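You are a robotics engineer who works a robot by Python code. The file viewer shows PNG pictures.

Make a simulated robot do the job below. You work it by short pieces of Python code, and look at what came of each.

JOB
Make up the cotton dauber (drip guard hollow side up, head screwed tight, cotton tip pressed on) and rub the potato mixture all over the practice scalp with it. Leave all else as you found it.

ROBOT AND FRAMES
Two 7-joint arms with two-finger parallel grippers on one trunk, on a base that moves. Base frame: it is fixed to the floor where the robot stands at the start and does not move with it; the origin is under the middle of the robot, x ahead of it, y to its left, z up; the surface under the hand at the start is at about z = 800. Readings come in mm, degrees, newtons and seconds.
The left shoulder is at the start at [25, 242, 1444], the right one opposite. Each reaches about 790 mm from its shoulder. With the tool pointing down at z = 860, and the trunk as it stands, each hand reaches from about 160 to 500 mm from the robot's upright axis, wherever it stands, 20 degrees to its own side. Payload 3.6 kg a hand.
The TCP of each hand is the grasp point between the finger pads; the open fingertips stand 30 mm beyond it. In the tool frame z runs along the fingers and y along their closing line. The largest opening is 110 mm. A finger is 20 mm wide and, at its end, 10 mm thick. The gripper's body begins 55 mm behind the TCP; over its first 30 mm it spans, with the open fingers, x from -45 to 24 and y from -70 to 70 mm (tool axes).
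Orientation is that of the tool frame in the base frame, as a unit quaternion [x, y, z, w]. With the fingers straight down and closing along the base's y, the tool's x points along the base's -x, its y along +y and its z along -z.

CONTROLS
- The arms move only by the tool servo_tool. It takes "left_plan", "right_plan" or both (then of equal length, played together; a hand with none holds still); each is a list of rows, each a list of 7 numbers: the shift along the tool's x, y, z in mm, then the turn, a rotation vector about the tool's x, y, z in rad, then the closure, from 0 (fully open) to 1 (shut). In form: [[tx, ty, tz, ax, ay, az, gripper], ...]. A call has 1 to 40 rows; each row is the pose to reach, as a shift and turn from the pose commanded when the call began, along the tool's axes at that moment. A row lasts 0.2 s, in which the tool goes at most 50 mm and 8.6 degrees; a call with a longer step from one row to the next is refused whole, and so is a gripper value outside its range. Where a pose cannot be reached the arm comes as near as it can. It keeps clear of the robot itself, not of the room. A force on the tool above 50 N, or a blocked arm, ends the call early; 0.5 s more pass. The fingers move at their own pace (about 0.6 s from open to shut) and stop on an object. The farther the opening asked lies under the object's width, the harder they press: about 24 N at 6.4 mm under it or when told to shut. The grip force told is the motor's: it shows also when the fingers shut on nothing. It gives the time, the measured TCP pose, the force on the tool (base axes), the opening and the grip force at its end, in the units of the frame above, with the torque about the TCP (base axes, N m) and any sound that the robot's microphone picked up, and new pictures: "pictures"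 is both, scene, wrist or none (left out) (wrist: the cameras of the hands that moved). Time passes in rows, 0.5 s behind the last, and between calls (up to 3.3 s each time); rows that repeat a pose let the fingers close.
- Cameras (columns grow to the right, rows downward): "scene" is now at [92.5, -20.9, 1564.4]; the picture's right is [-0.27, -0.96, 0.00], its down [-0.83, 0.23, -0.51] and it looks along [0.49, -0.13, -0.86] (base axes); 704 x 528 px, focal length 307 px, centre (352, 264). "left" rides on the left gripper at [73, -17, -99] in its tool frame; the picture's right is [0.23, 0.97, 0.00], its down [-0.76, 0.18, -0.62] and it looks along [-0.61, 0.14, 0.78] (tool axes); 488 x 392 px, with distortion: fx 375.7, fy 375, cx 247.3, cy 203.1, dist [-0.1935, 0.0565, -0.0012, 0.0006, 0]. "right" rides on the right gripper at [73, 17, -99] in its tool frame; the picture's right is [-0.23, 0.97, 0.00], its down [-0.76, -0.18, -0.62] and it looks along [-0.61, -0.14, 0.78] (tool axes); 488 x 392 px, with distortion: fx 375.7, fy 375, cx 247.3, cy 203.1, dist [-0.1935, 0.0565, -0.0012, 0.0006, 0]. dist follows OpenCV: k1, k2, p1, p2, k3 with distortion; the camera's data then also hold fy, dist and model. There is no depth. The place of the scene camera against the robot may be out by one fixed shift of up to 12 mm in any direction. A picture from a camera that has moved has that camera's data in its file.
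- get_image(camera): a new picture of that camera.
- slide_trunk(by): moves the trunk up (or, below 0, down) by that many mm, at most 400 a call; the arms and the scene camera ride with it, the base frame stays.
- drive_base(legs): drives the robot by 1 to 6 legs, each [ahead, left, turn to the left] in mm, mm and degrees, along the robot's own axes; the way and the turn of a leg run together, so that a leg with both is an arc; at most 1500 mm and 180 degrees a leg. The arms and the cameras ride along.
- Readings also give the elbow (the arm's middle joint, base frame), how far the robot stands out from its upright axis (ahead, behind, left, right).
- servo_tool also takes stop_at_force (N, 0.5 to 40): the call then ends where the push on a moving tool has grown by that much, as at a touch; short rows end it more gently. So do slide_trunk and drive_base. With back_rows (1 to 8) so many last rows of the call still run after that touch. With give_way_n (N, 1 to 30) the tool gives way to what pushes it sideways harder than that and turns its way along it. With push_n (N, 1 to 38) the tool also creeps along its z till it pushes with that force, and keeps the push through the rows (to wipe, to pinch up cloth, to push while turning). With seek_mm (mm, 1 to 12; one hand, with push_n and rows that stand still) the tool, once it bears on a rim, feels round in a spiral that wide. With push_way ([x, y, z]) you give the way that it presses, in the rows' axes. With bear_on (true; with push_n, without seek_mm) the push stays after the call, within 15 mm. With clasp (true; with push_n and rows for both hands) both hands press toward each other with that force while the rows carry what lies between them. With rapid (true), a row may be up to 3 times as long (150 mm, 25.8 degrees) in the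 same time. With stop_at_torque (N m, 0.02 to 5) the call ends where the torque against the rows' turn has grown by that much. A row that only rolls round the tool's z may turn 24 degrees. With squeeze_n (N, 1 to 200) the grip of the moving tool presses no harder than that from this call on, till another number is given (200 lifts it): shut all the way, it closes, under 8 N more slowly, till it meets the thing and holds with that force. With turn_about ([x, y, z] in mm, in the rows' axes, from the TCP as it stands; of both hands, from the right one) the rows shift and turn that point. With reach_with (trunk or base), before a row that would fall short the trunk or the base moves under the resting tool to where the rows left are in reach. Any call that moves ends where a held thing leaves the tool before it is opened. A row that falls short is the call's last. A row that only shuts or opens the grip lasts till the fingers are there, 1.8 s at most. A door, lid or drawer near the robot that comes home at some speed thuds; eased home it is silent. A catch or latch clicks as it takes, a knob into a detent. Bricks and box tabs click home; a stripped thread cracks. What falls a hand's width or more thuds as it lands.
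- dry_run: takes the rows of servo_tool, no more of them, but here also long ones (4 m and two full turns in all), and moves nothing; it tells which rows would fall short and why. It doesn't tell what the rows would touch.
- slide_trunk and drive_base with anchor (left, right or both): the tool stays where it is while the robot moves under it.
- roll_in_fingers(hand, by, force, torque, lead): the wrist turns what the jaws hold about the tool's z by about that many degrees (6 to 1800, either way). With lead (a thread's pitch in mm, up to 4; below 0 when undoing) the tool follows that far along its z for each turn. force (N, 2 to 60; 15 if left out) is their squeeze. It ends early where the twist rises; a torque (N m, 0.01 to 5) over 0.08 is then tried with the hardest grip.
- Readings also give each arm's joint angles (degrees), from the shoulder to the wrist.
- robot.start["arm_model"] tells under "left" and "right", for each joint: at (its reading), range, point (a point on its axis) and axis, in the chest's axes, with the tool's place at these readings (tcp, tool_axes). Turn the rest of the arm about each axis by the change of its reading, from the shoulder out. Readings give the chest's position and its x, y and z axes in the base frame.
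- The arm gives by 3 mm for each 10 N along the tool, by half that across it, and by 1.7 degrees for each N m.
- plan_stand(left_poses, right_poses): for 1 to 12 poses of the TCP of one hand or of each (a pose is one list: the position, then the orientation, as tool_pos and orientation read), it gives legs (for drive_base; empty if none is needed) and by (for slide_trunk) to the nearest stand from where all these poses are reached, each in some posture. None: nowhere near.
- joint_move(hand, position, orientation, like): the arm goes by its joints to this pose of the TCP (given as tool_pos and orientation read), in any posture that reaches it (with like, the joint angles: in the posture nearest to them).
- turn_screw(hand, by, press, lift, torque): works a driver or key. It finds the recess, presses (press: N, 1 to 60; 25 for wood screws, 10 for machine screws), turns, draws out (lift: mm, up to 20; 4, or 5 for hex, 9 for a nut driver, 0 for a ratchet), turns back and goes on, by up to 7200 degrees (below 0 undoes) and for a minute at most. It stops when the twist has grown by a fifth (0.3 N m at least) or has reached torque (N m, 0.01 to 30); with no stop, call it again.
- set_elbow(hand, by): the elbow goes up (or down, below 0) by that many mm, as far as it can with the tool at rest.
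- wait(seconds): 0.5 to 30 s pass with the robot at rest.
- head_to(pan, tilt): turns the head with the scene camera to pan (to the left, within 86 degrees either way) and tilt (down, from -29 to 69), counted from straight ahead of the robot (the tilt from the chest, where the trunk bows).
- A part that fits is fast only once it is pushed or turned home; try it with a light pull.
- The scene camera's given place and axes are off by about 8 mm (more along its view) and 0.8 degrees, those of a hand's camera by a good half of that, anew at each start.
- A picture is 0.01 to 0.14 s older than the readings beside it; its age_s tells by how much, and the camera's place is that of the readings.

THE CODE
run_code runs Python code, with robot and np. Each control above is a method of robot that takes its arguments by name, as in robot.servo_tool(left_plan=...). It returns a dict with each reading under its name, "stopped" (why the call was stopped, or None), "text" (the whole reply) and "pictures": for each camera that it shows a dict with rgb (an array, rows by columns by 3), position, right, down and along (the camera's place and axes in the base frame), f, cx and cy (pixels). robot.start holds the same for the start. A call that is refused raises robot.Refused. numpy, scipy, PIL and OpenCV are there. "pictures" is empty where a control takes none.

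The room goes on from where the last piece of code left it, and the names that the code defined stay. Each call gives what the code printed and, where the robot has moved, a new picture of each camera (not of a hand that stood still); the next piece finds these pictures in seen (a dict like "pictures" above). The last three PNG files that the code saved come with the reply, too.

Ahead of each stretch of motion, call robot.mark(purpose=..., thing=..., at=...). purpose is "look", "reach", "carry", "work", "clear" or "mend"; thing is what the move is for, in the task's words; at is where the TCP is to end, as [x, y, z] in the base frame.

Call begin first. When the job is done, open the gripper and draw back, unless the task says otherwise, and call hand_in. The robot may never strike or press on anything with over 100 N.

Request:
begin()

```text
The code runs in /workdir/runs/start0.
time: 0.0
left_tool_pos: [339.8, 78.8, 1069.6]
left_orientation: [0.0, 1.0, 0.001, 0.0]
left_contact_force: [-0.5, 0.0, -0.1]
left_moment: [0.02, 0.01, 0.01]
left_opening: 110.0
left_gripper_force: 0.1
left_joint angles: [50.1, 26.2, -77.9, 108.2, 91.6, -115.0, 115.0]
left_elbow: [249.5, 353.9, 1255.4]
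right_tool_pos: [464.1, -234.5, 1069.7]
right_orientation: [0.001, 1.0, 0.0, 0.0]
right_contact_force: [0.1, 0.5, 0.5]
right_moment: [-0.01, -0.02, 0.01]
right_opening: 110.0
right_gripper_force: 0.1
right_joint angles: [28.1, -12.8, 13.7, 86.8, 105.0, 143.1, 110.2]
right_elbow: [191.1, -179.0, 1183.2]
trunk travel left (down, up): [-557.0, 206.0]
robot x, y, heading: [0.8, 0.3, -0.0]
stands out: [520.0, 275.0, 416.0, 306.0]
chest position: [5.1, 0.7, 1441.7]
chest axes: [[0.9999, 0.0, -0.0138], [0.0, 1.0, 0.0], [0.0138, 0.0, 0.9999]]
head pan, tilt: [-15.5, 59.6]
at 0 s; pictures: scene, right, left
```

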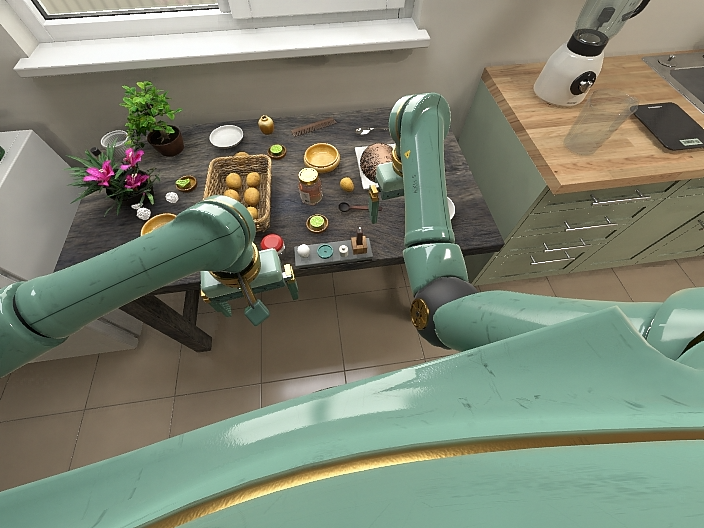

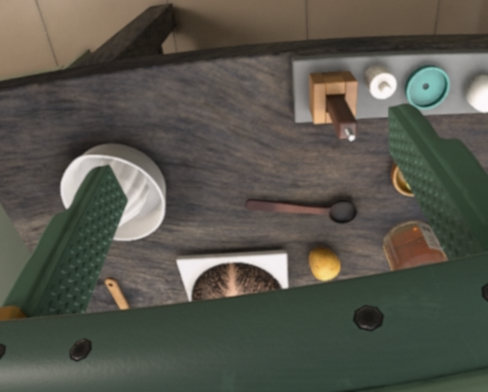

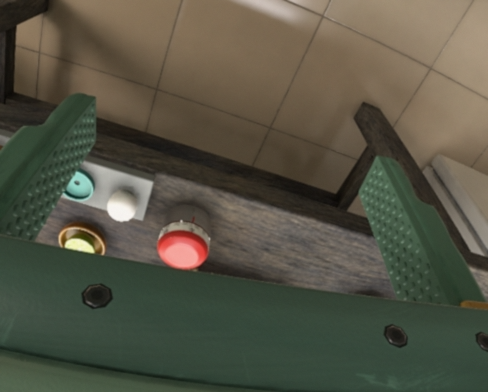

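```python
from PIL import Image
import cv2
print(robot.start.keys())
P=robot.start['pictures']
for k,v in P.items():
    print(k,{a:b for a,b in v.items() if a!='rgb'})
def crop(p,box,s,name):
    im=Image.fromarray(p['rgb'] if isinstance(p,dict) else p).crop(box)
    im=im.resize((im.width*s,im.height*s),Image.BICUBIC); im.save(name)
crop(P['scene'],(230,100,480,290),5,'a.png')
crop(P['right'],(270,30,488,180),5,'b.png')
crop(P['left'],(40,130,240,280),5,'c.png')
print(robot.start['arm_model'])
```

```text
dict_keys(['stopped', 'text', 'time', 'left_tool_pos', 'left_orientation', 'left_contact_force', 'left_moment', 'left_opening', 'left_gripper_force', 'left_joint angles', 'left_elbow', 'right_tool_pos', 'right_orientation', 'right_contact_force', 'right_moment', 'right_opening', 'right_gripper_force', 'right_joint angles', 'right_elbow', 'trunk travel left (down, up)', 'robot x, y, heading', 'stands out', 'chest position', 'chest axes', 'head pan, tilt', 'pictures', 'arm_model'])
scene {'position': array([  92.5,  -20.9, 1564.4]), 'right': array([-2.665e-01, -9.638e-01,  1.000e-04]), 'down': array([-0.8316,  0.2299, -0.5056]), 'along': array([ 0.4873, -0.1348, -0.8628]), 'f': 306.7, 'cx': 352.0, 'cy': 264.0, 'age_s': 0.117}
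right {'position': array([ 390.8, -218.3, 1169.7]), 'right': array([ 2.281e-01,  9.736e-01, -5.000e-04]), 'down': array([ 0.7616, -0.1781,  0.623 ]), 'along': array([ 0.6066, -0.1425, -0.7822]), 'f': 375.7, 'cx': 247.3, 'cy': 203.1, 'fy': 375.0, 'dist': array([-0.1935,  0.0565, -0.0012,  0.0006,  0.    ]), 'model': 'radial', 'age_s': 0.097}
left {'position': array([ 266.5,   60.9, 1168. ]), 'right': array([-2.282e-01,  9.736e-01, -9.000e-04]), 'down': array([0.7613, 0.179 , 0.6232]), 'along': array([ 0.6069,  0.1415, -0.7821]), 'f': 375.7, 'cx': 247.3, 'cy': 203.1, 'fy': 375.0, 'dist': array([-0.1935,  0.0565, -0.0012,  0.0006,  0.    ]), 'model': 'radial', 'age_s': 0.109}
{'left': {'at': [50.11, 26.16, -77.93, 108.21, 91.64, -115.02, 115.02], 'range': [[-66.0, 170.0], [-23.0, 147.0], [-147.0, 147.0], [2.0, 144.0], [-164.0, 164.0], [-164.0, 164.0], [-172.0, 172.0]], 'point': [[19.4, 173.7, 0.3], [19.4, 241.7, 0.3], [83.9, 283.0, -53.6], [247.9, 353.6, -182.6], [292.1, 268.3, -193.2], [336.4, 78.0, -179.6], [337.2, 78.1, -234.6]], 'axis': [[0.0, -1.0, 0.0], [0.641, 0.0, 0.7675], [-0.6889, -0.4408, 0.5754], [-0.5561, -0.1876, -0.8096], [-0.2264, 0.9715, -0.0697], [-0.7916, 0.3655, 0.4896], [-0.0135, -0.0004, 0.9999]], 'slides': [False, False, False, False, False, False, False], 'tcp': [339.0, 78.1, -369.5], 'tool_axes': [[-0.9999, -0.0007, -0.0135], [-0.0007, 1.0, 0.0004], [0.0135, 0.0004, -0.9999]]}, 'right': {'at': [28.1, -12.83, 13.68, 86.75, 105.0, 143.14, 110.24], 'range': [[-66.0, 170.0], [-23.0, 147.0], [-147.0, 147.0], [2.0, 144.0], [-164.0, 164.0], [-164.0, 164.0], [-172.0, 172.0]], 'point': [[19.4, -173.7, 0.3], [19.4, -241.7, 0.3], [62.5, -220.9, -80.2], [188.5, -179.2, -256.0], [284.0, -192.4, -248.4], [461.5, -235.0, -177.4], [462.2, -235.0, -232.4]], 'axis':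 [[0.0, -1.0, 0.0], [-0.8819, 0.0, -0.4714], [0.4596, 0.222, -0.8599], [-0.1069, -0.9474, -0.3017], [0.9063, -0.2177, 0.3623], [0.8193, 0.2997, -0.4888], [0.0139, 0.0003, -0.9999]], 'slides': [False, False, False, False, False, False, False], 'tcp': [464.1, -235.0, -367.4], 'tool_axes': [[-0.9999, 0.0001, -0.0139], [0.0001, 1.0, 0.0003], [0.0139, 0.0003, -0.9999]]}}
at 0 s; pictures: a.png, b.png, c.png
```

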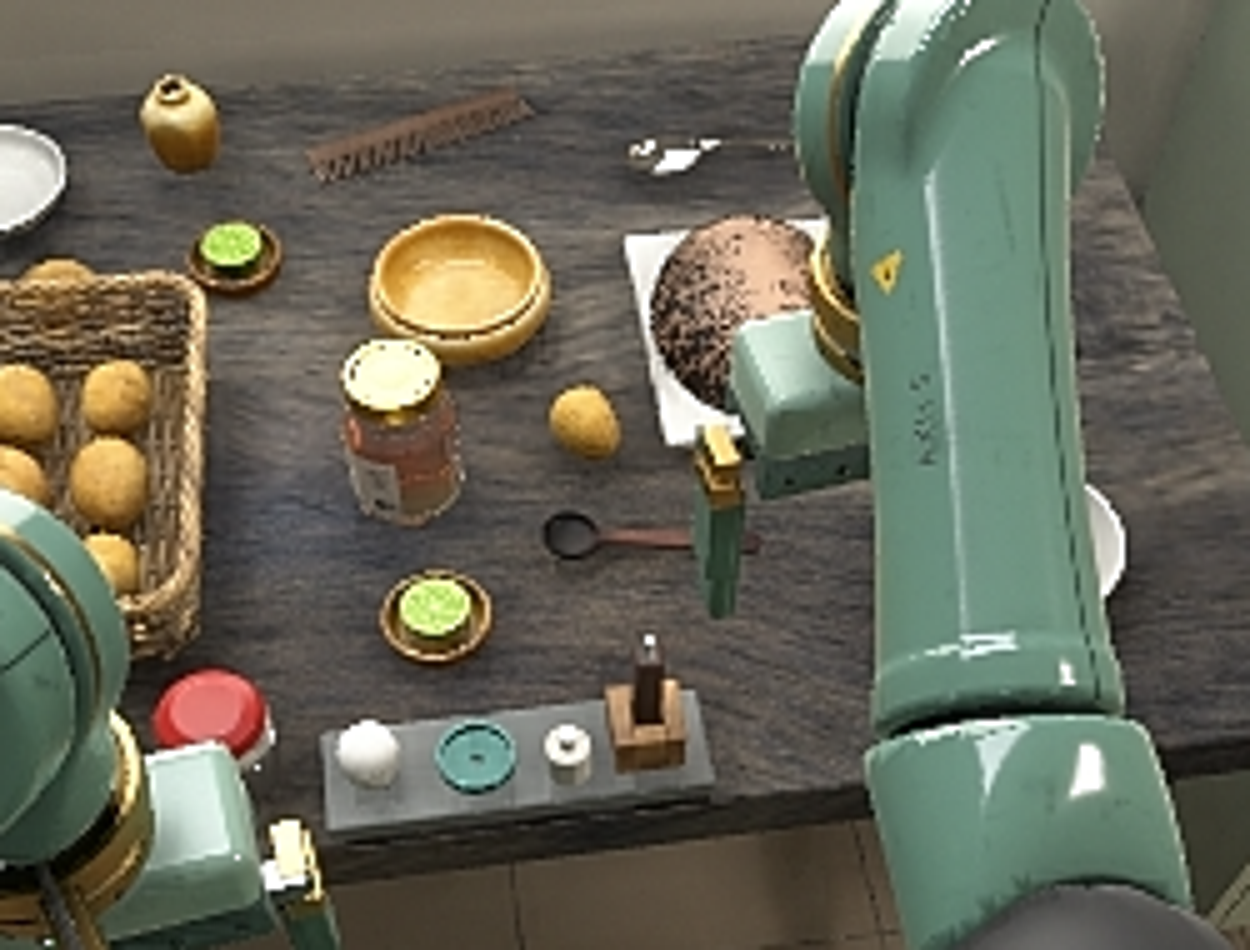

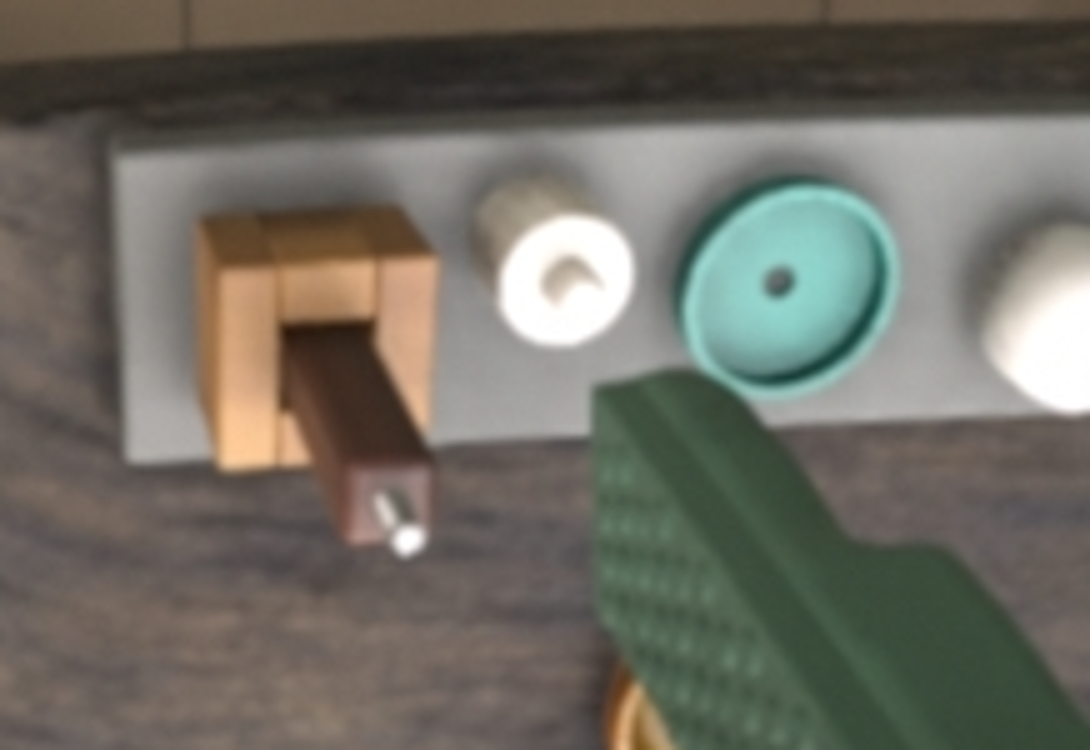

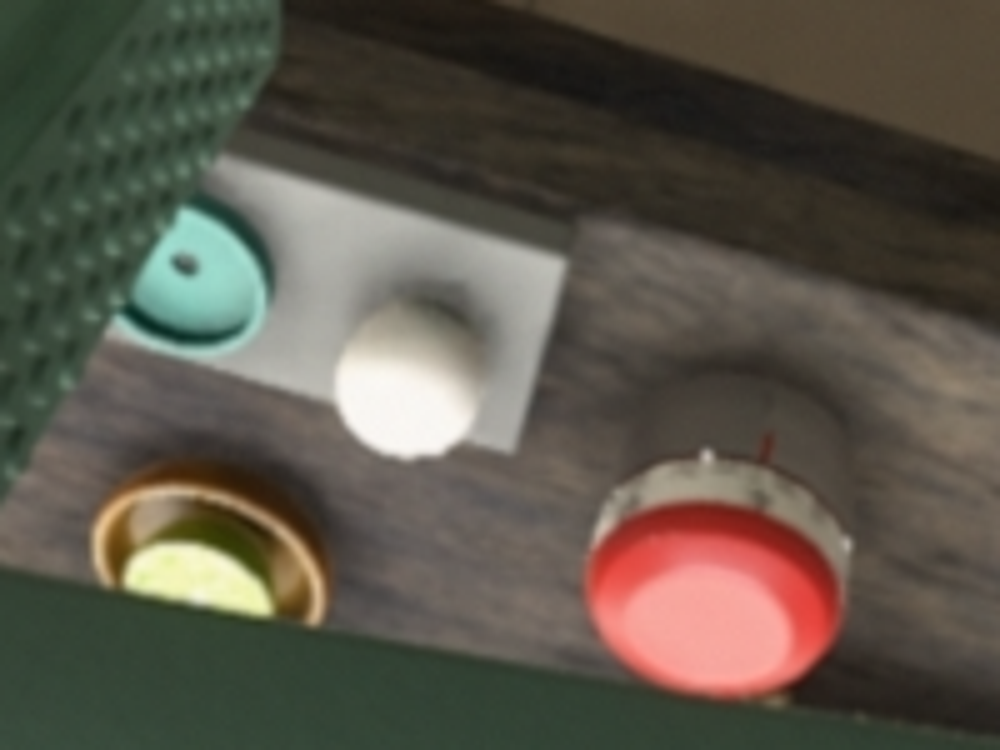

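```python
from scipy.spatial.transform import Rotation as R
np.set_printoptions(precision=2,suppress=True)
def ray(p,u,v):
    if 'dist' in p:
        K=np.array([[p['f'],0,p['cx']],[0,p['fy'],p['cy']],[0,0,1]])
        x,y=cv2.undistortPointsIter(np.array([[[u,v]]],float),K,np.array(p['dist']),None,None,(3,100,1e-9))[0,0]
    else:
        x,y=(u-p['cx'])/p['f'],(v-p['cy'])/p['f']
    d=x*np.array(p['right'])+y*np.array(p['down'])+np.array(p['along'])
    return np.array(p['position'],float),d/np.linalg.norm(d)
def atz(p,u,v,z):
    o,d=ray(p,u,v); return o+d*(z-o[2])/d[2]
def proj(p,X):
    X=np.atleast_2d(np.array(X,float))-p['position']
    c=np.stack([X@p['right'],X@p['down'],X@p['along']],1)
    if 'dist' in p:
        K=np.array([[p['f'],0,p['cx']],[0,p['fy'],p['cy']],[0,0,1]])
        return cv2.projectPoints(c,np.zeros(3),np.zeros(3),K,np.array(p['dist']))[0][:,0]
    return np.stack([c[:,0]/c[:,2]*p['f']+p['cx'],c[:,1]/c[:,2]*p['f']+p['cy']],1)
def tri(obs):
    A=np.zeros((3,3));b=np.zeros(3);rs=[]
    for p,u,v in obs:
        o,d=ray(p,u,v);M=np.eye(3)-np.outer(d,d);A+=M;b+=M@o;rs.append((o,M))
    X=np.linalg.solve(A,b)
    return X,[round(float(np.linalg.norm(M@(X-o))),1) for o,M in rs]
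S,Rr,L=P['scene'],P['right'],P['left']
s=lambda x,y:(S,230+x/5-.5,100+y/5-.5)
r=lambda x,y:(Rr,270+x/5-.5,30+y/5-.5)
l=lambda x,y:(L,40+x/5-.5,130+y/5-.5)
print('guard hole',tri([s(477,758),r(778,282),l(185,264)]),tri([r(778,282),l(185,264)]))
print('stud top',tri([s(650,640),r(407,540)]))
print('peg top',tri([s(567,740),r(585,300)]))
print('tray corner',tri([s(322,735),l(515,452)]),tri([s(328,828),l(567,262)]),tri([s(712,780),r(115,153)]),tri([s(695,690),r(127,463)]))
print('cotton',tri([s(367,752),l(410,380)]))
print('potato',tri([s(585,422),(Rr,324,263)]))
print('scalp board corner',tri([s(668,445),(Rr,287,253)]))
for n,q in dict(bowl=s(460,275),scalp=s(750,310),c1=s(625,237),c2=s(668,445),jar=s(392,375),jarb=s(410,490)).items():
    print(n,[atz(*q,z) for z in (800,840,880)])
crop(S,(40,60,520,300),3,'a.png')
crop(Rr,(0,0,488,392),3,'b.png')
crop(S,(290,125,400,200),12,'c.png')
```

```text
guard hole (array([556.72, -75.92, 827.28]), [12.2, 3.6, 8.6]) (array([551.39, -77.65, 824.79]), [2.5, 2.5])
stud top (array([ 547.68, -170.49,  921.83]), [7.5, 7.5])
peg top (array([ 541.63, -122.8 ,  858.36]), [6.3, 6.3])
tray corner (array([620.55,   4.61, 800.17]), [9.1, 9.1]) (array([551.6 ,  13.41, 805.84]), [9.2, 9.2]) (array([ 503.07, -197.95,  845.68]), [7.9, 7.9]) (array([ 569.15, -207.19,  835.65]), [7.5, 7.5])
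cotton (array([583.28, -18.91, 823.91]), [10.4, 10.4])
potato (array([ 831.49, -204.27,  792.79]), [7.7, 7.7])
scalp board corner (array([ 804.69, -255.99,  784.11]), [7.1, 7.1])
bowl [array([1000.76, -156.5 ,  800.  ]), array([ 953.23, -149.4 ,  840.  ]), array([ 905.7 , -142.31,  880.  ])]
scalp [array([ 909.24, -349.27,  800.  ]), array([ 866.5 , -332.09,  840.  ]), array([ 823.76, -314.91,  880.  ])]
c1 [array([1008.56, -283.9 ,  800.  ]), array([ 960.62, -270.13,  840.  ]), array([ 912.68, -256.37,  880.  ])]
c2 [array([ 798.96, -255.16,  800.  ]), array([ 761.99, -242.91,  840.  ]), array([ 725.02, -230.65,  880.  ])]
jar [array([913.56, -88.55, 800.  ]), array([870.6 , -85.01, 840.  ]), array([827.63, -81.47, 880.  ])]
jarb [array([805.77, -79.13, 800.  ]), array([768.44, -76.08, 840.  ]), array([731.12, -73.04, 880.  ])]
at 0 s; pictures: a.png, b.png, c.png
```

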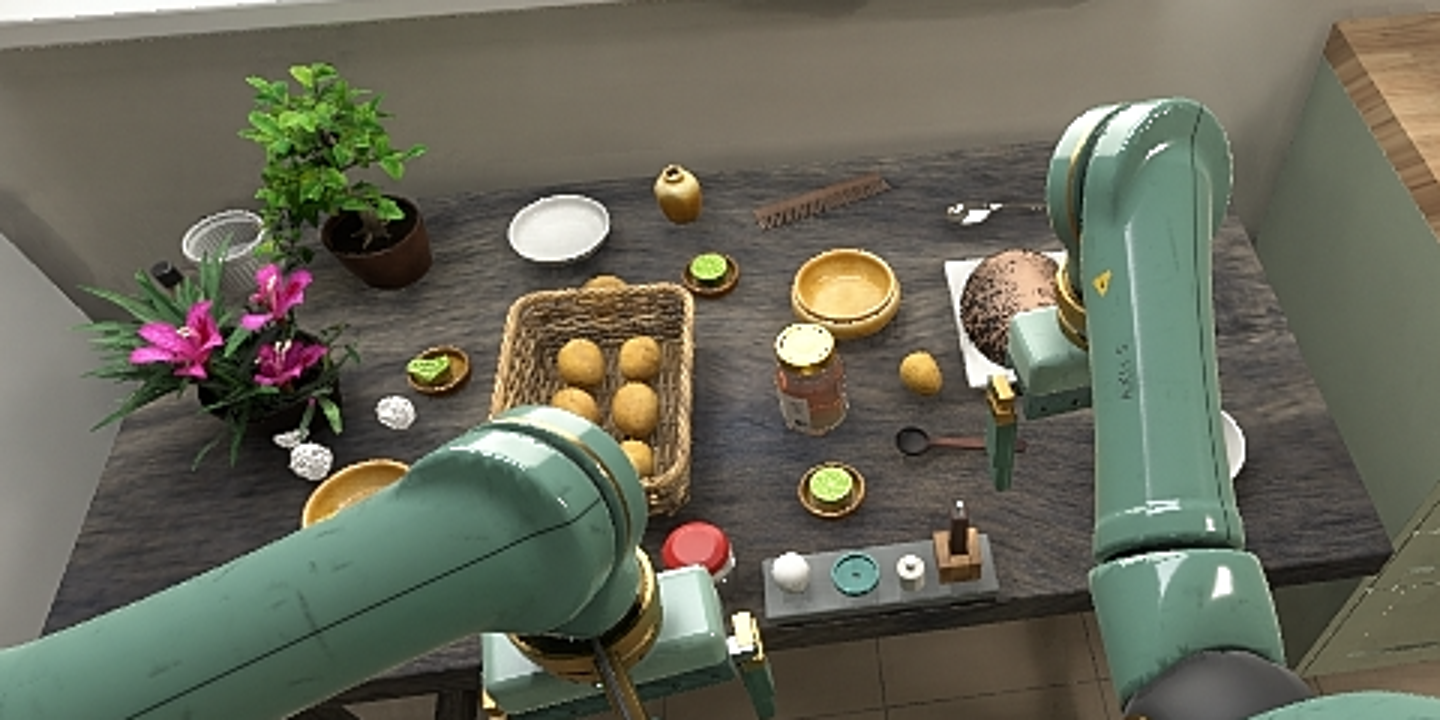

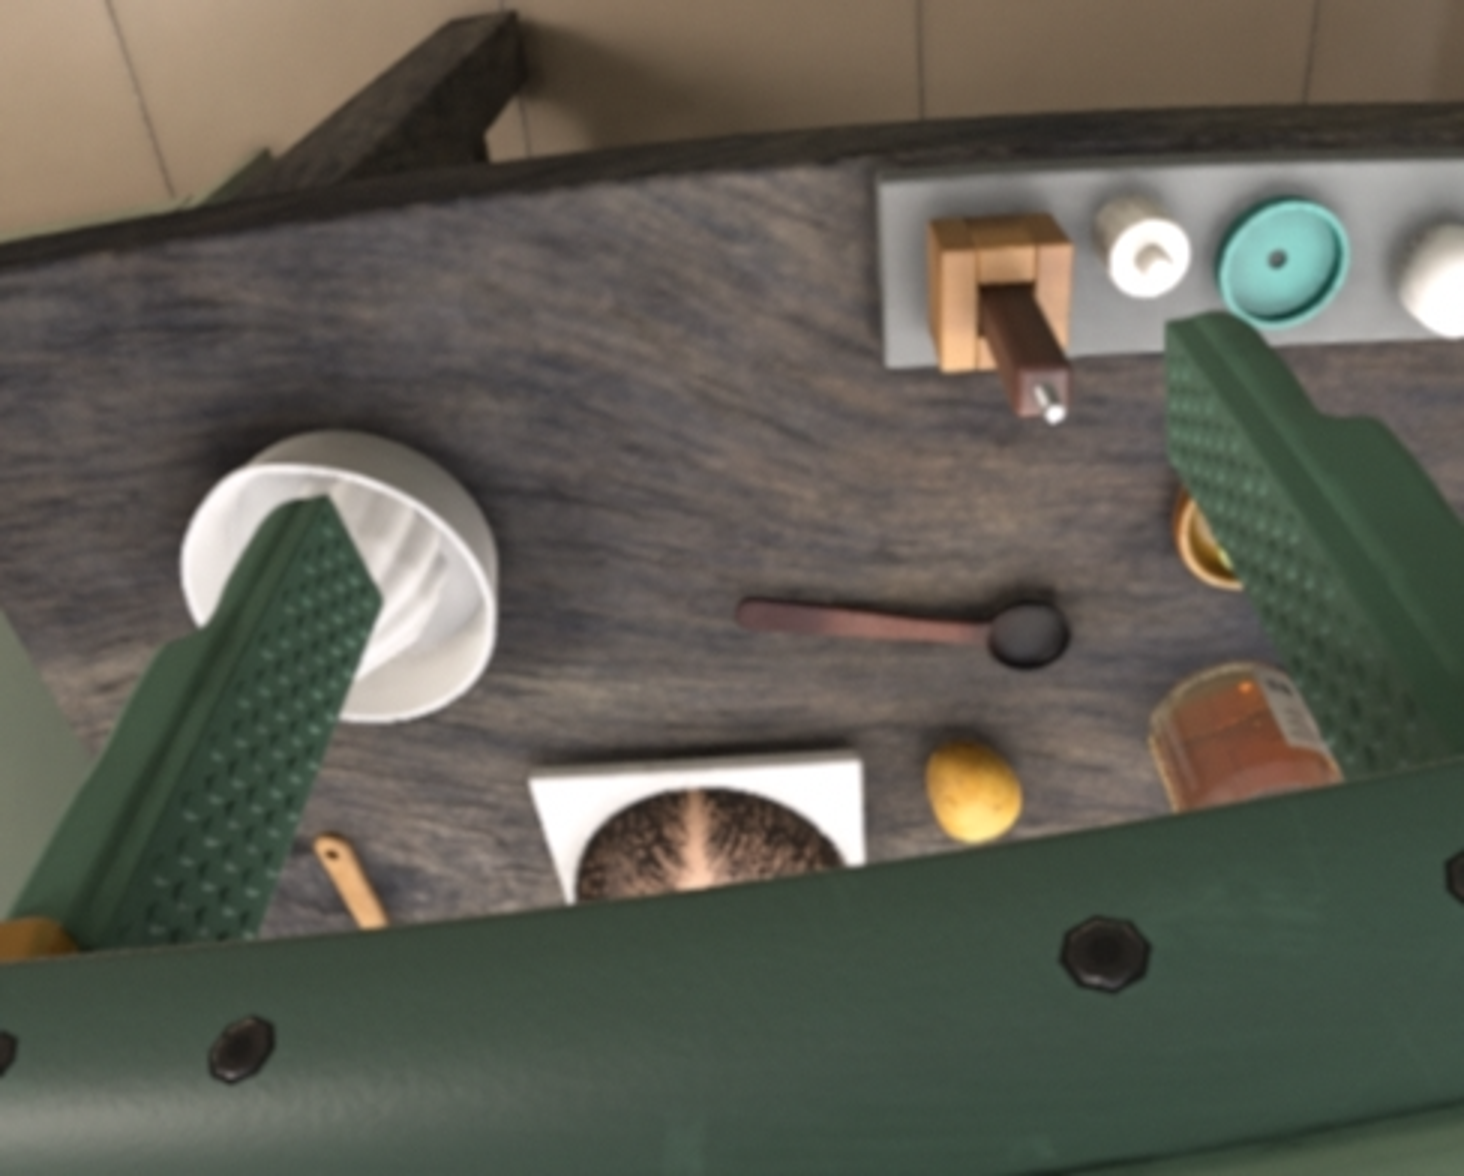

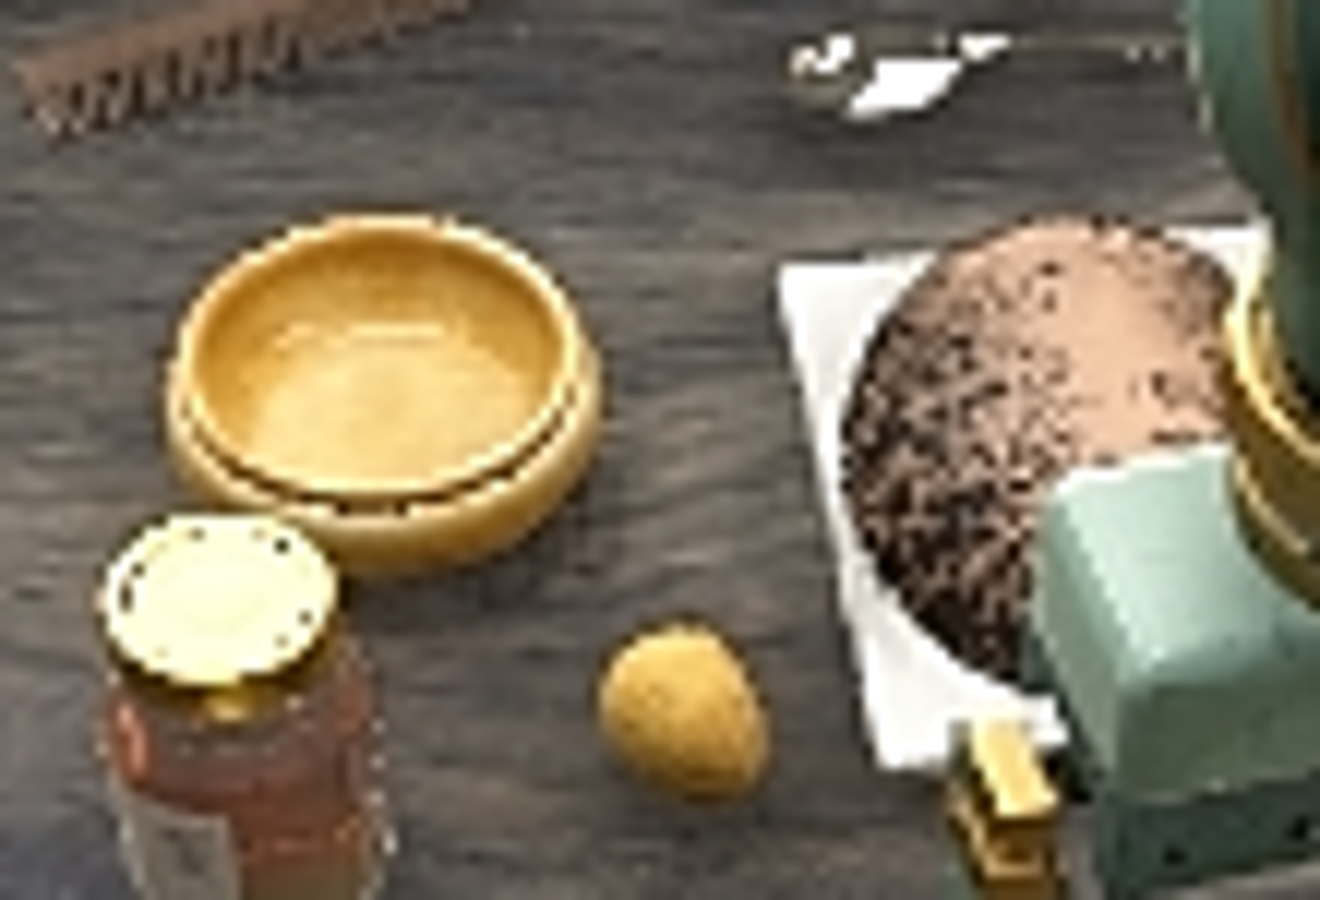

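```python
def avg(cam,n=6):
    ps=[robot.get_image(camera=cam) for _ in range(n)]
    ps=[q['pictures'][cam] for q in ps]
    p=dict(ps[-1]); p['rgb']=np.mean([q['rgb'].astype(float) for q in ps],0).round().astype(np.uint8); return p
R0=avg('right',4); S0=avg('scene',2); L0=avg('left',2)
print(np.abs(R0['rgb'].astype(int)-Rr['rgb']).mean(), R0['position'], R0['along'])
def gcrop(p,box,s,name,pts=None,step=10,gamma=1):
    a=p['rgb'][box[1]:box[3],box[0]:box[2]]
    a=(255*(a/255.)**gamma).astype(np.uint8)
    a=cv2.resize(a,None,fx=s,fy=s,interpolation=cv2.INTER_CUBIC)
    for u in range((box[0]//step+1)*step,box[2],step):
        x=int((u-box[0]+.5)*s); cv2.line(a,(x,0),(x,8),(255,255,0),1); cv2.putText(a,str(u),(x-12,20),0,.4,(255,255,0),1)
    for v in range((box[1]//step+1)*step,box[3],step):
        y=int((v-box[1]+.5)*s); cv2.line(a,(0,y),(8,y),(255,255,0),1); cv2.putText(a,str(v),(10,y+4),0,.4,(255,255,0),1)
    if pts is not None:
        for u,v in pts:
            if abs(u)<5000 and abs(v)<5000: cv2.circle(a,(int(round((u-box[0]+.5)*s-.5)),int(round((v-box[1]+.5)*s-.5))),1,(255,0,0),-1)
    Image.fromarray(a).save(name)
gcrop(R0,(285,45,415,150),10,'a.png')
gcrop(R0,(355,50,488,125),10,'b.png',gamma=1.6)
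gcrop(R0,(50,130,180,250),8,'c.png',gamma=2)
```

```text
3.054763298762128 [ 390.8 -218.3 1169.7] [ 0.61 -0.14 -0.78]
at 0 s; pictures: a.png, b.png, c.png
```

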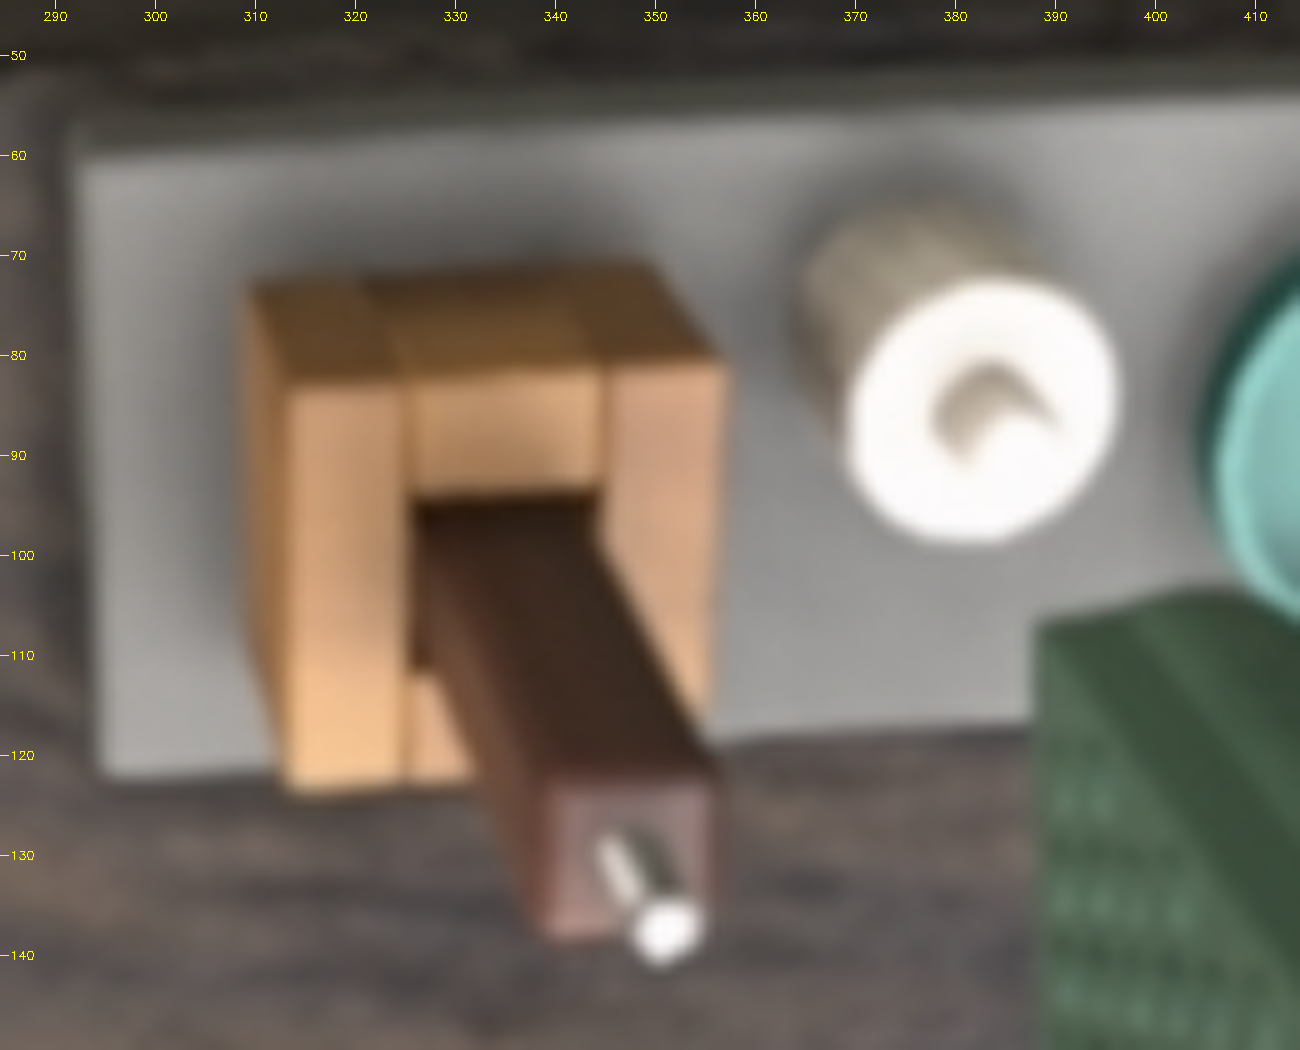

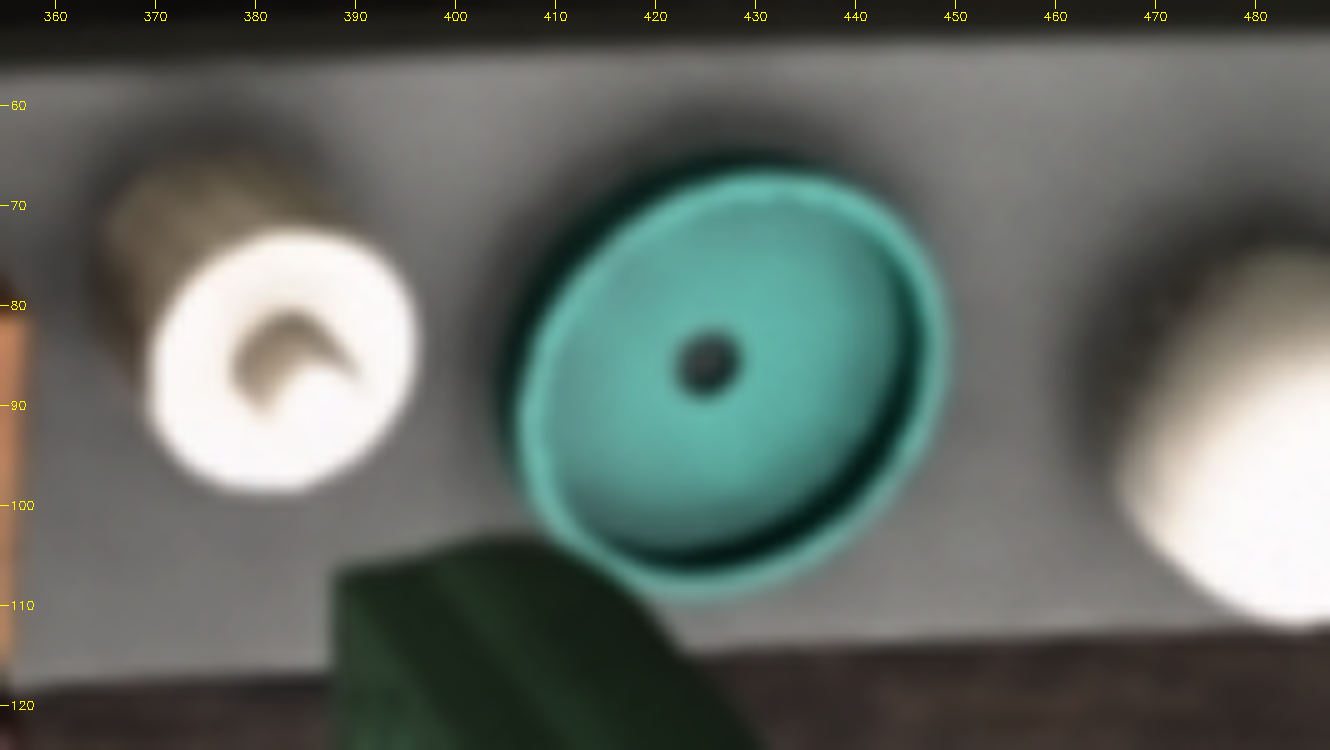

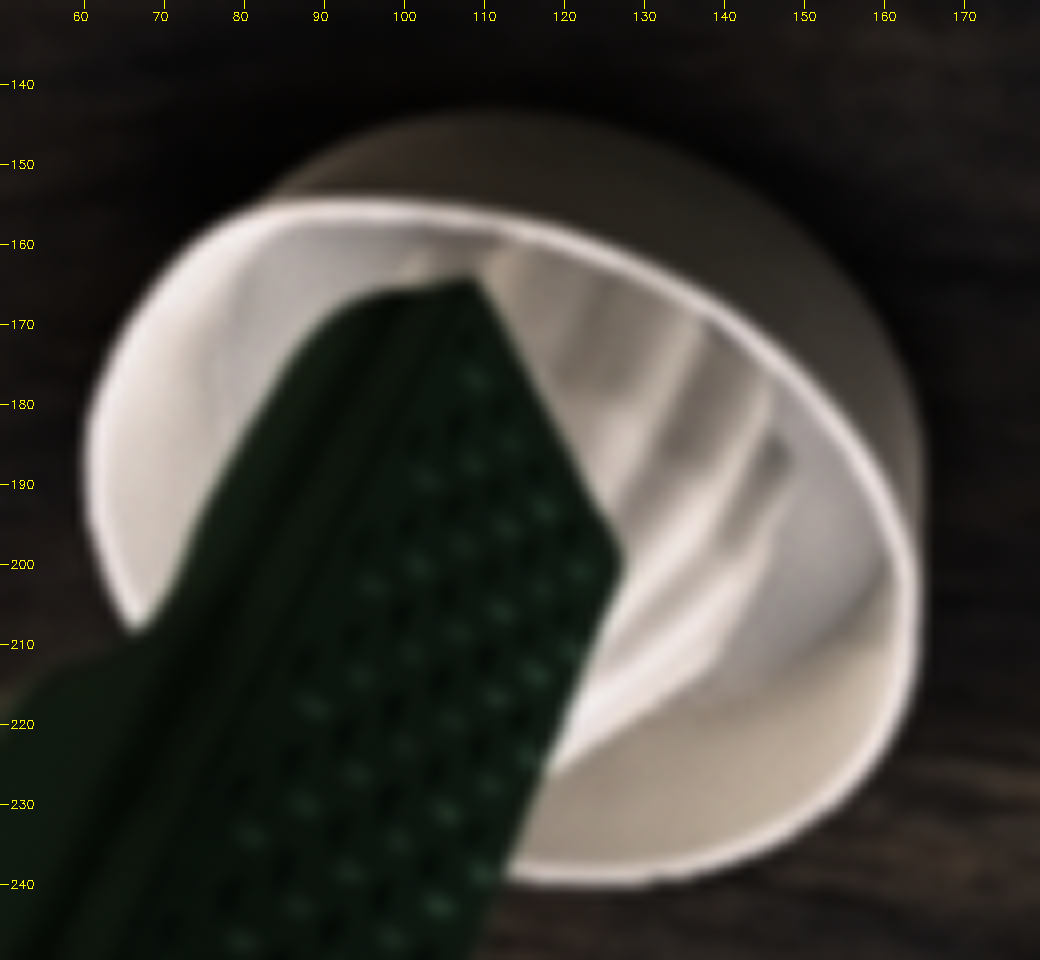

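```python
def height(p,u,v,xy):
    o,d=ray(p,u,v); t=((np.array(xy[:2])-o[:2])@d[:2])/(d[:2]@d[:2]); X=o+t*d
    return X[2], np.linalg.norm(X[:2]-xy[:2])
for zt in (812,820):
    print('tray z',zt)
    c=[atz(R0,*q,zt) for q in [(292.7,61),(294.7,122),(480,53),(470,113)]]; print('tray',c, np.degrees(np.arctan2(*(c[2]-c[0])[[0,1]])))
    print('tray bottom',height(R0,292,55.5,c[0]))
    b1=atz(R0,309,72.5,zt);b2=atz(R0,349.5,70.3,zt); print('block',b1,b2,np.linalg.norm(b1-b2),height(R0,313.2,83,b1),height(R0,357.3,80.5,b2))
    zb=height(R0,357.3,80.5,b2)[0]
    t=[atz(R0,*q,zb) for q in [(313.2,83),(357.3,80.5),(312.8,123.8),(325.5,94.3),(344.7,93.5),(325.3,111.7)]]; print(t)
    cen=(t[1]+t[2])/2; print('cen',cen,'handle top',height(R0,347.3,130.2,cen),'stud top',height(R0,351,137.7,cen))
    zh=height(R0,347.3,130.2,cen)[0]
    print([atz(R0,*q,zh) for q in [(339,122),(356.5,121.7),(338,138.7)]])
    hb=atz(R0,376.7,76.3,zt); print('head',hb,height(R0,382.7,85.5,hb),height(R0,386,91,hb))
    zz=height(R0,382.7,85.5,hb)[0]
    print('head d',np.linalg.norm(atz(R0,369,87.5,zz)-atz(R0,396.3,83.5,zz)))
    g=atz(R0,425.3,86,zt+2); print('guard',g,height(R0,427.7,88,g),np.linalg.norm(atz(R0,406,92,zt+8)-atz(R0,449.3,84,zt+8)))
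    print('left guard',atz(*l(185,264),zt+2),'cotton',atz(*l(410,380),zt+20))
def quat(z,x):
    z=np.array(z,float);z/=np.linalg.norm(z);x=np.array(x,float);x-=z*(x@z);x/=np.linalg.norm(x)
    return R.from_matrix(np.stack([x,np.cross(z,x),z],1)).as_quat()
def qdown(yaw): # yaw of the direction opposite to the camera side
    a=np.radians(yaw); return quat([0,0,-1],[-np.cos(a),-np.sin(a),0])
for yaw in (-10,80,-100):
    o=robot.plan_stand(right_poses=[[555,-75,845,*qdown(yaw)],[540,-175,990,*qdown(yaw)],[565,-15,850,*qdown(yaw)]])
    print(yaw,o['text'])
```

```text
tray z 812
tray [array([ 508.59, -201.49,  812.  ]), array([ 573.5 , -210.25,  812.  ]), array([534.18, -12.93, 812.  ]), array([601.03, -17.64, 812.  ])] 7.727688389150722
tray bottom (np.float64(795.100497807286), np.float64(1.081814164451409))
block [ 523.3  -187.83  812.  ] [ 529.06 -148.24  812.  ] 40.004419211138476 (np.float64(840.7442342747122), np.float64(0.12934484945977276)) (np.float64(841.4132821250655), np.float64(0.5809470970469628))
[array([ 523.06, -188.01,  841.41]), array([ 528.8 , -147.72,  841.41]), array([ 564.18, -194.01,  841.41]), array([ 536.37, -178.28,  841.41]), array([ 539.23, -160.46,  841.41]), array([ 553.96, -180.55,  841.41])]
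cen [ 546.49 -170.87  841.41] handle top (np.float64(897.1315498857207), np.float64(0.1150457798179526)) stud top (np.float64(910.0188760020089), np.float64(0.055023465497543236))
[array([ 537.63, -177.06,  897.13]), array([ 540.32, -162.89,  897.13]), array([ 552.83, -179.31,  897.13])]
head [ 540.48 -121.55  812.  ] (np.float64(835.118103757768), np.float64(1.1076851429887982)) (np.float64(847.538014014444), np.float64(1.8950817568099037))
head d 26.583109230986267
guard [559.25 -71.6  814.  ] (np.float64(819.8916806622633), np.float64(0.23638015611632038)) 46.007576535953774
left guard [557.19 -82.34 814.  ] cotton [564.71 -21.56 832.  ]
tray z 820
tray [array([ 505.96, -201.87,  820.  ]), array([ 569.41, -210.43,  820.  ]), array([530.97, -17.53, 820.  ]), array([596.32, -22.13, 820.  ])] 7.72768838915072
tray bottom (np.float64(803.4784570399997), np.float64(1.0576192712011518))
block [ 520.34 -188.51  820.  ] [ 525.97 -149.8   820.  ] 39.109715957884035 (np.float64(848.1013663009976), np.float64(0.12645203761830634)) (np.float64(848.7554508222964), np.float64(0.5679541510688622))
[array([ 520.1 , -188.69,  848.76]), array([ 525.71, -149.3 ,  848.76]), array([ 560.3 , -194.56,  848.76]), array([ 533.12, -179.17,  848.76]), array([ 535.91, -161.76,  848.76]), array([ 550.32, -181.4 ,  848.76])]
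cen [ 543.   -171.93  848.76] handle top (np.float64(903.2275733716423), np.float64(0.11247276824802233)) stud top (np.float64(915.8266730162215), np.float64(0.053792859615605995))
[array([ 534.35, -177.98,  903.23]), array([ 536.98, -164.13,  903.23]), array([ 549.21, -180.18,  903.23])]
head [ 537.13 -123.71  820.  ] (np.float64(842.6010648143458), np.float64(1.0829116424466947)) (np.float64(854.7432024066286), np.float64(1.8526980440492609))
head d 25.988575057522745
guard [555.47 -74.9  822.  ] (np.float64(827.7591716791367), np.float64(0.2310637623886694)) 44.95507264036436
left guard [550.62 -79.11 822.  ] cotton [557.61 -19.59 840.  ]
-10 legs: [[75.0, 0.0, 0.0]]
by: -300.0
80 legs: [[75.0, 0.0, 0.0]]
by: -300.0
-100 legs: [[75.0, 0.0, 0.0]]
by: -300.0
at 0 s; pictures: scene
```

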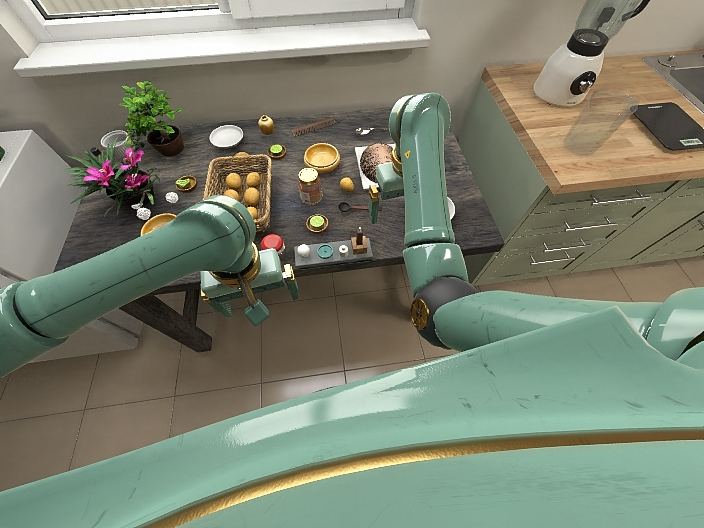

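```python
TH=np.radians(-8); e1=np.array([np.cos(TH),np.sin(TH),0]); e2=np.array([-np.sin(TH),np.cos(TH),0]); ez=np.array([0,0,1.])
T=lambda X:np.array([X@e1,X@e2,X[2]])
W=lambda a,b,z:a*e1+b*e2+z*ez
print('right foot',T(atz(R0,172,25,0)),T(atz(R0,172,4,60)),'left foot',T(atz(S,208,351,0)))
print('table corners',T(atz(S,504,243,800)),T(atz(S,445,105,800)),T(atz(S,55,270,800)),T(atz(S,300,268,800)))
print('counter',T(atz(S,553,193,900)),T(atz(S,475,283,0)))
print('left bowl',T(atz(S,163,233,840)),'mid bowl',T(atz(S,321.5,154.5,840)),'jar',T(atz(S,308,175,920)))
AM=robot.start['arm_model']
def fk(h,q,allp=False):
    m=AM[h]; Rm=np.eye(3); t=np.zeros(3); pts=[]
    for i in range(7):
        p=np.array(m['point'][i]); a=np.array(m['axis'][i]); a=a/np.linalg.norm(a)
        pts.append(Rm@p+t)
        Ri=R.from_rotvec(a*np.radians(q[i]-m['at'][i])).as_matrix()
        t=t+Rm@(p-Ri@p); Rm=Rm@Ri
    X=Rm@np.array(m['tcp'])+t; A=Rm@np.array(m['tool_axes']).T
    return (X,A,np.array(pts)) if allp else (X,A)
from scipy.optimize import least_squares
def ik(h,X,A,q0,w=0.02):
    rg=np.array(AM[h]['range'])
    def f(q):
        x,a=fk(h,q); return np.r_[x-X,200*R.from_matrix(a@A.T).as_rotvec(),w*(q-q0)]
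    o=least_squares(f,np.clip(q0,rg[:,0]+1,rg[:,1]-1),bounds=(rg[:,0],rg[:,1]))
    return o.x,np.linalg.norm(o.fun[:6])
for dz in (0,-100):
  for X in ([410,104,848],[400,53,855],[412,5,945],[412,5,1010],[405,158,860]):
    q,e=ik('left',np.array(X)-[5,0,1442+dz],R.from_quat(qdown(0)).as_matrix(),np.array(AM['left']['at'])); print(dz,X,q.round(),round(e,1))
```

```text
right foot [ 643.88 -409.95    0.  ] [ 574.46 -386.7    60.  ] left foot [591.33 663.18   0.  ]
table corners [ 551.95 -529.09  800.  ] [1246.83 -547.85  800.  ] [628.97 777.49 800.  ] [544.81  83.53 800.  ]
counter [ 641.86 -668.38  900.  ] [ 787.88 -806.35    0.  ]
left bowl [690.41 468.73 840.  ] mid bowl [964.75 -15.29 840.  ] jar [785.79  31.86 920.  ]
0 [410, 104, 848] [ 41.   8. -84.  46.  71. -67.  65.] 0.0
0 [400, 53, 855] [ 42.   2. -86.  44.  70. -69.  70.] 0.0
0 [412, 5, 945] [ 47.   3. -82.  60.  75. -88.  86.] 0.0
0 [412, 5, 1010] [  50.    7.  -78.   74.   82. -102.   96.] 0.0
0 [405, 158, 860] [ 40.  19. -82.  58.  71. -70.  66.] 0.0
-100 [410, 104, 848] [ 45.  20. -78.  76.  76. -89.  83.] 0.0
-100 [400, 53, 855] [ 45.  13. -80.  74.  76. -92.  89.] 0.0
-100 [412, 5, 945] [  52.    9.  -76.   79.   87. -108.  101.] 0.0
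-100 [412, 5, 1010] [  59.   10.  -75.   87.   98. -118.  111.] 0.0
-100 [405, 158, 860] [ 43.  29. -76.  83.  78. -90.  81.] 0.0
at 0 s; pictures: none, as the robot has not moved
```

```python
robot.mark(purpose="reach",thing="drip guard",at=[556,-74,850])
o=robot.drive_base(legs=[[153,-100,-8]]); print(o['text'])
S1=avg('scene',3);L1=avg('left',4);R1=avg('right',4)
crop(S1,(40,40,560,330),3,'a.png')
```

```text
time: 3.6
left_tool_pos: [491.4, -78.7, 1069.5]
left_orientation: [0.068, 0.998, 0.0, -0.001]
left_contact_force: [0.0, 0.1, -1.1]
left_moment: [0.04, 0.0, 0.02]
left_opening: 110.0
left_gripper_force: 0.0
left_joint angles: [50.1, 26.2, -77.9, 108.2, 91.7, -115.0, 115.0]
left_elbow: [442.8, 208.6, 1258.4]
right_tool_pos: [572.2, -406.5, 1069.9]
right_orientation: [0.07, 0.998, 0.0, -0.001]
right_contact_force: [-0.9, 0.8, -0.5]
right_moment: [-0.04, -0.01, 0.06]
right_opening: 110.0
right_gripper_force: 0.2
right_joint angles: [27.2, -8.3, 8.3, 86.8, 109.5, 146.0, 113.1]
right_elbow: [303.5, -335.3, 1181.3]
trunk travel left (down, up): [-557.0, 206.0]
robot x, y, heading: [143.8, -110.4, -7.9]
stands out: [522.0, 319.0, 416.0, 305.0]
chest position: [150.4, -111.4, 1443.2]
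chest axes: [[0.9903, -0.1382, -0.0141], [0.1383, 0.9904, 0.0002], [0.014, -0.0022, 0.9999]]
head pan, tilt: [-15.5, 59.6]
at 4 s; pictures: scene, right, left, a.png
```

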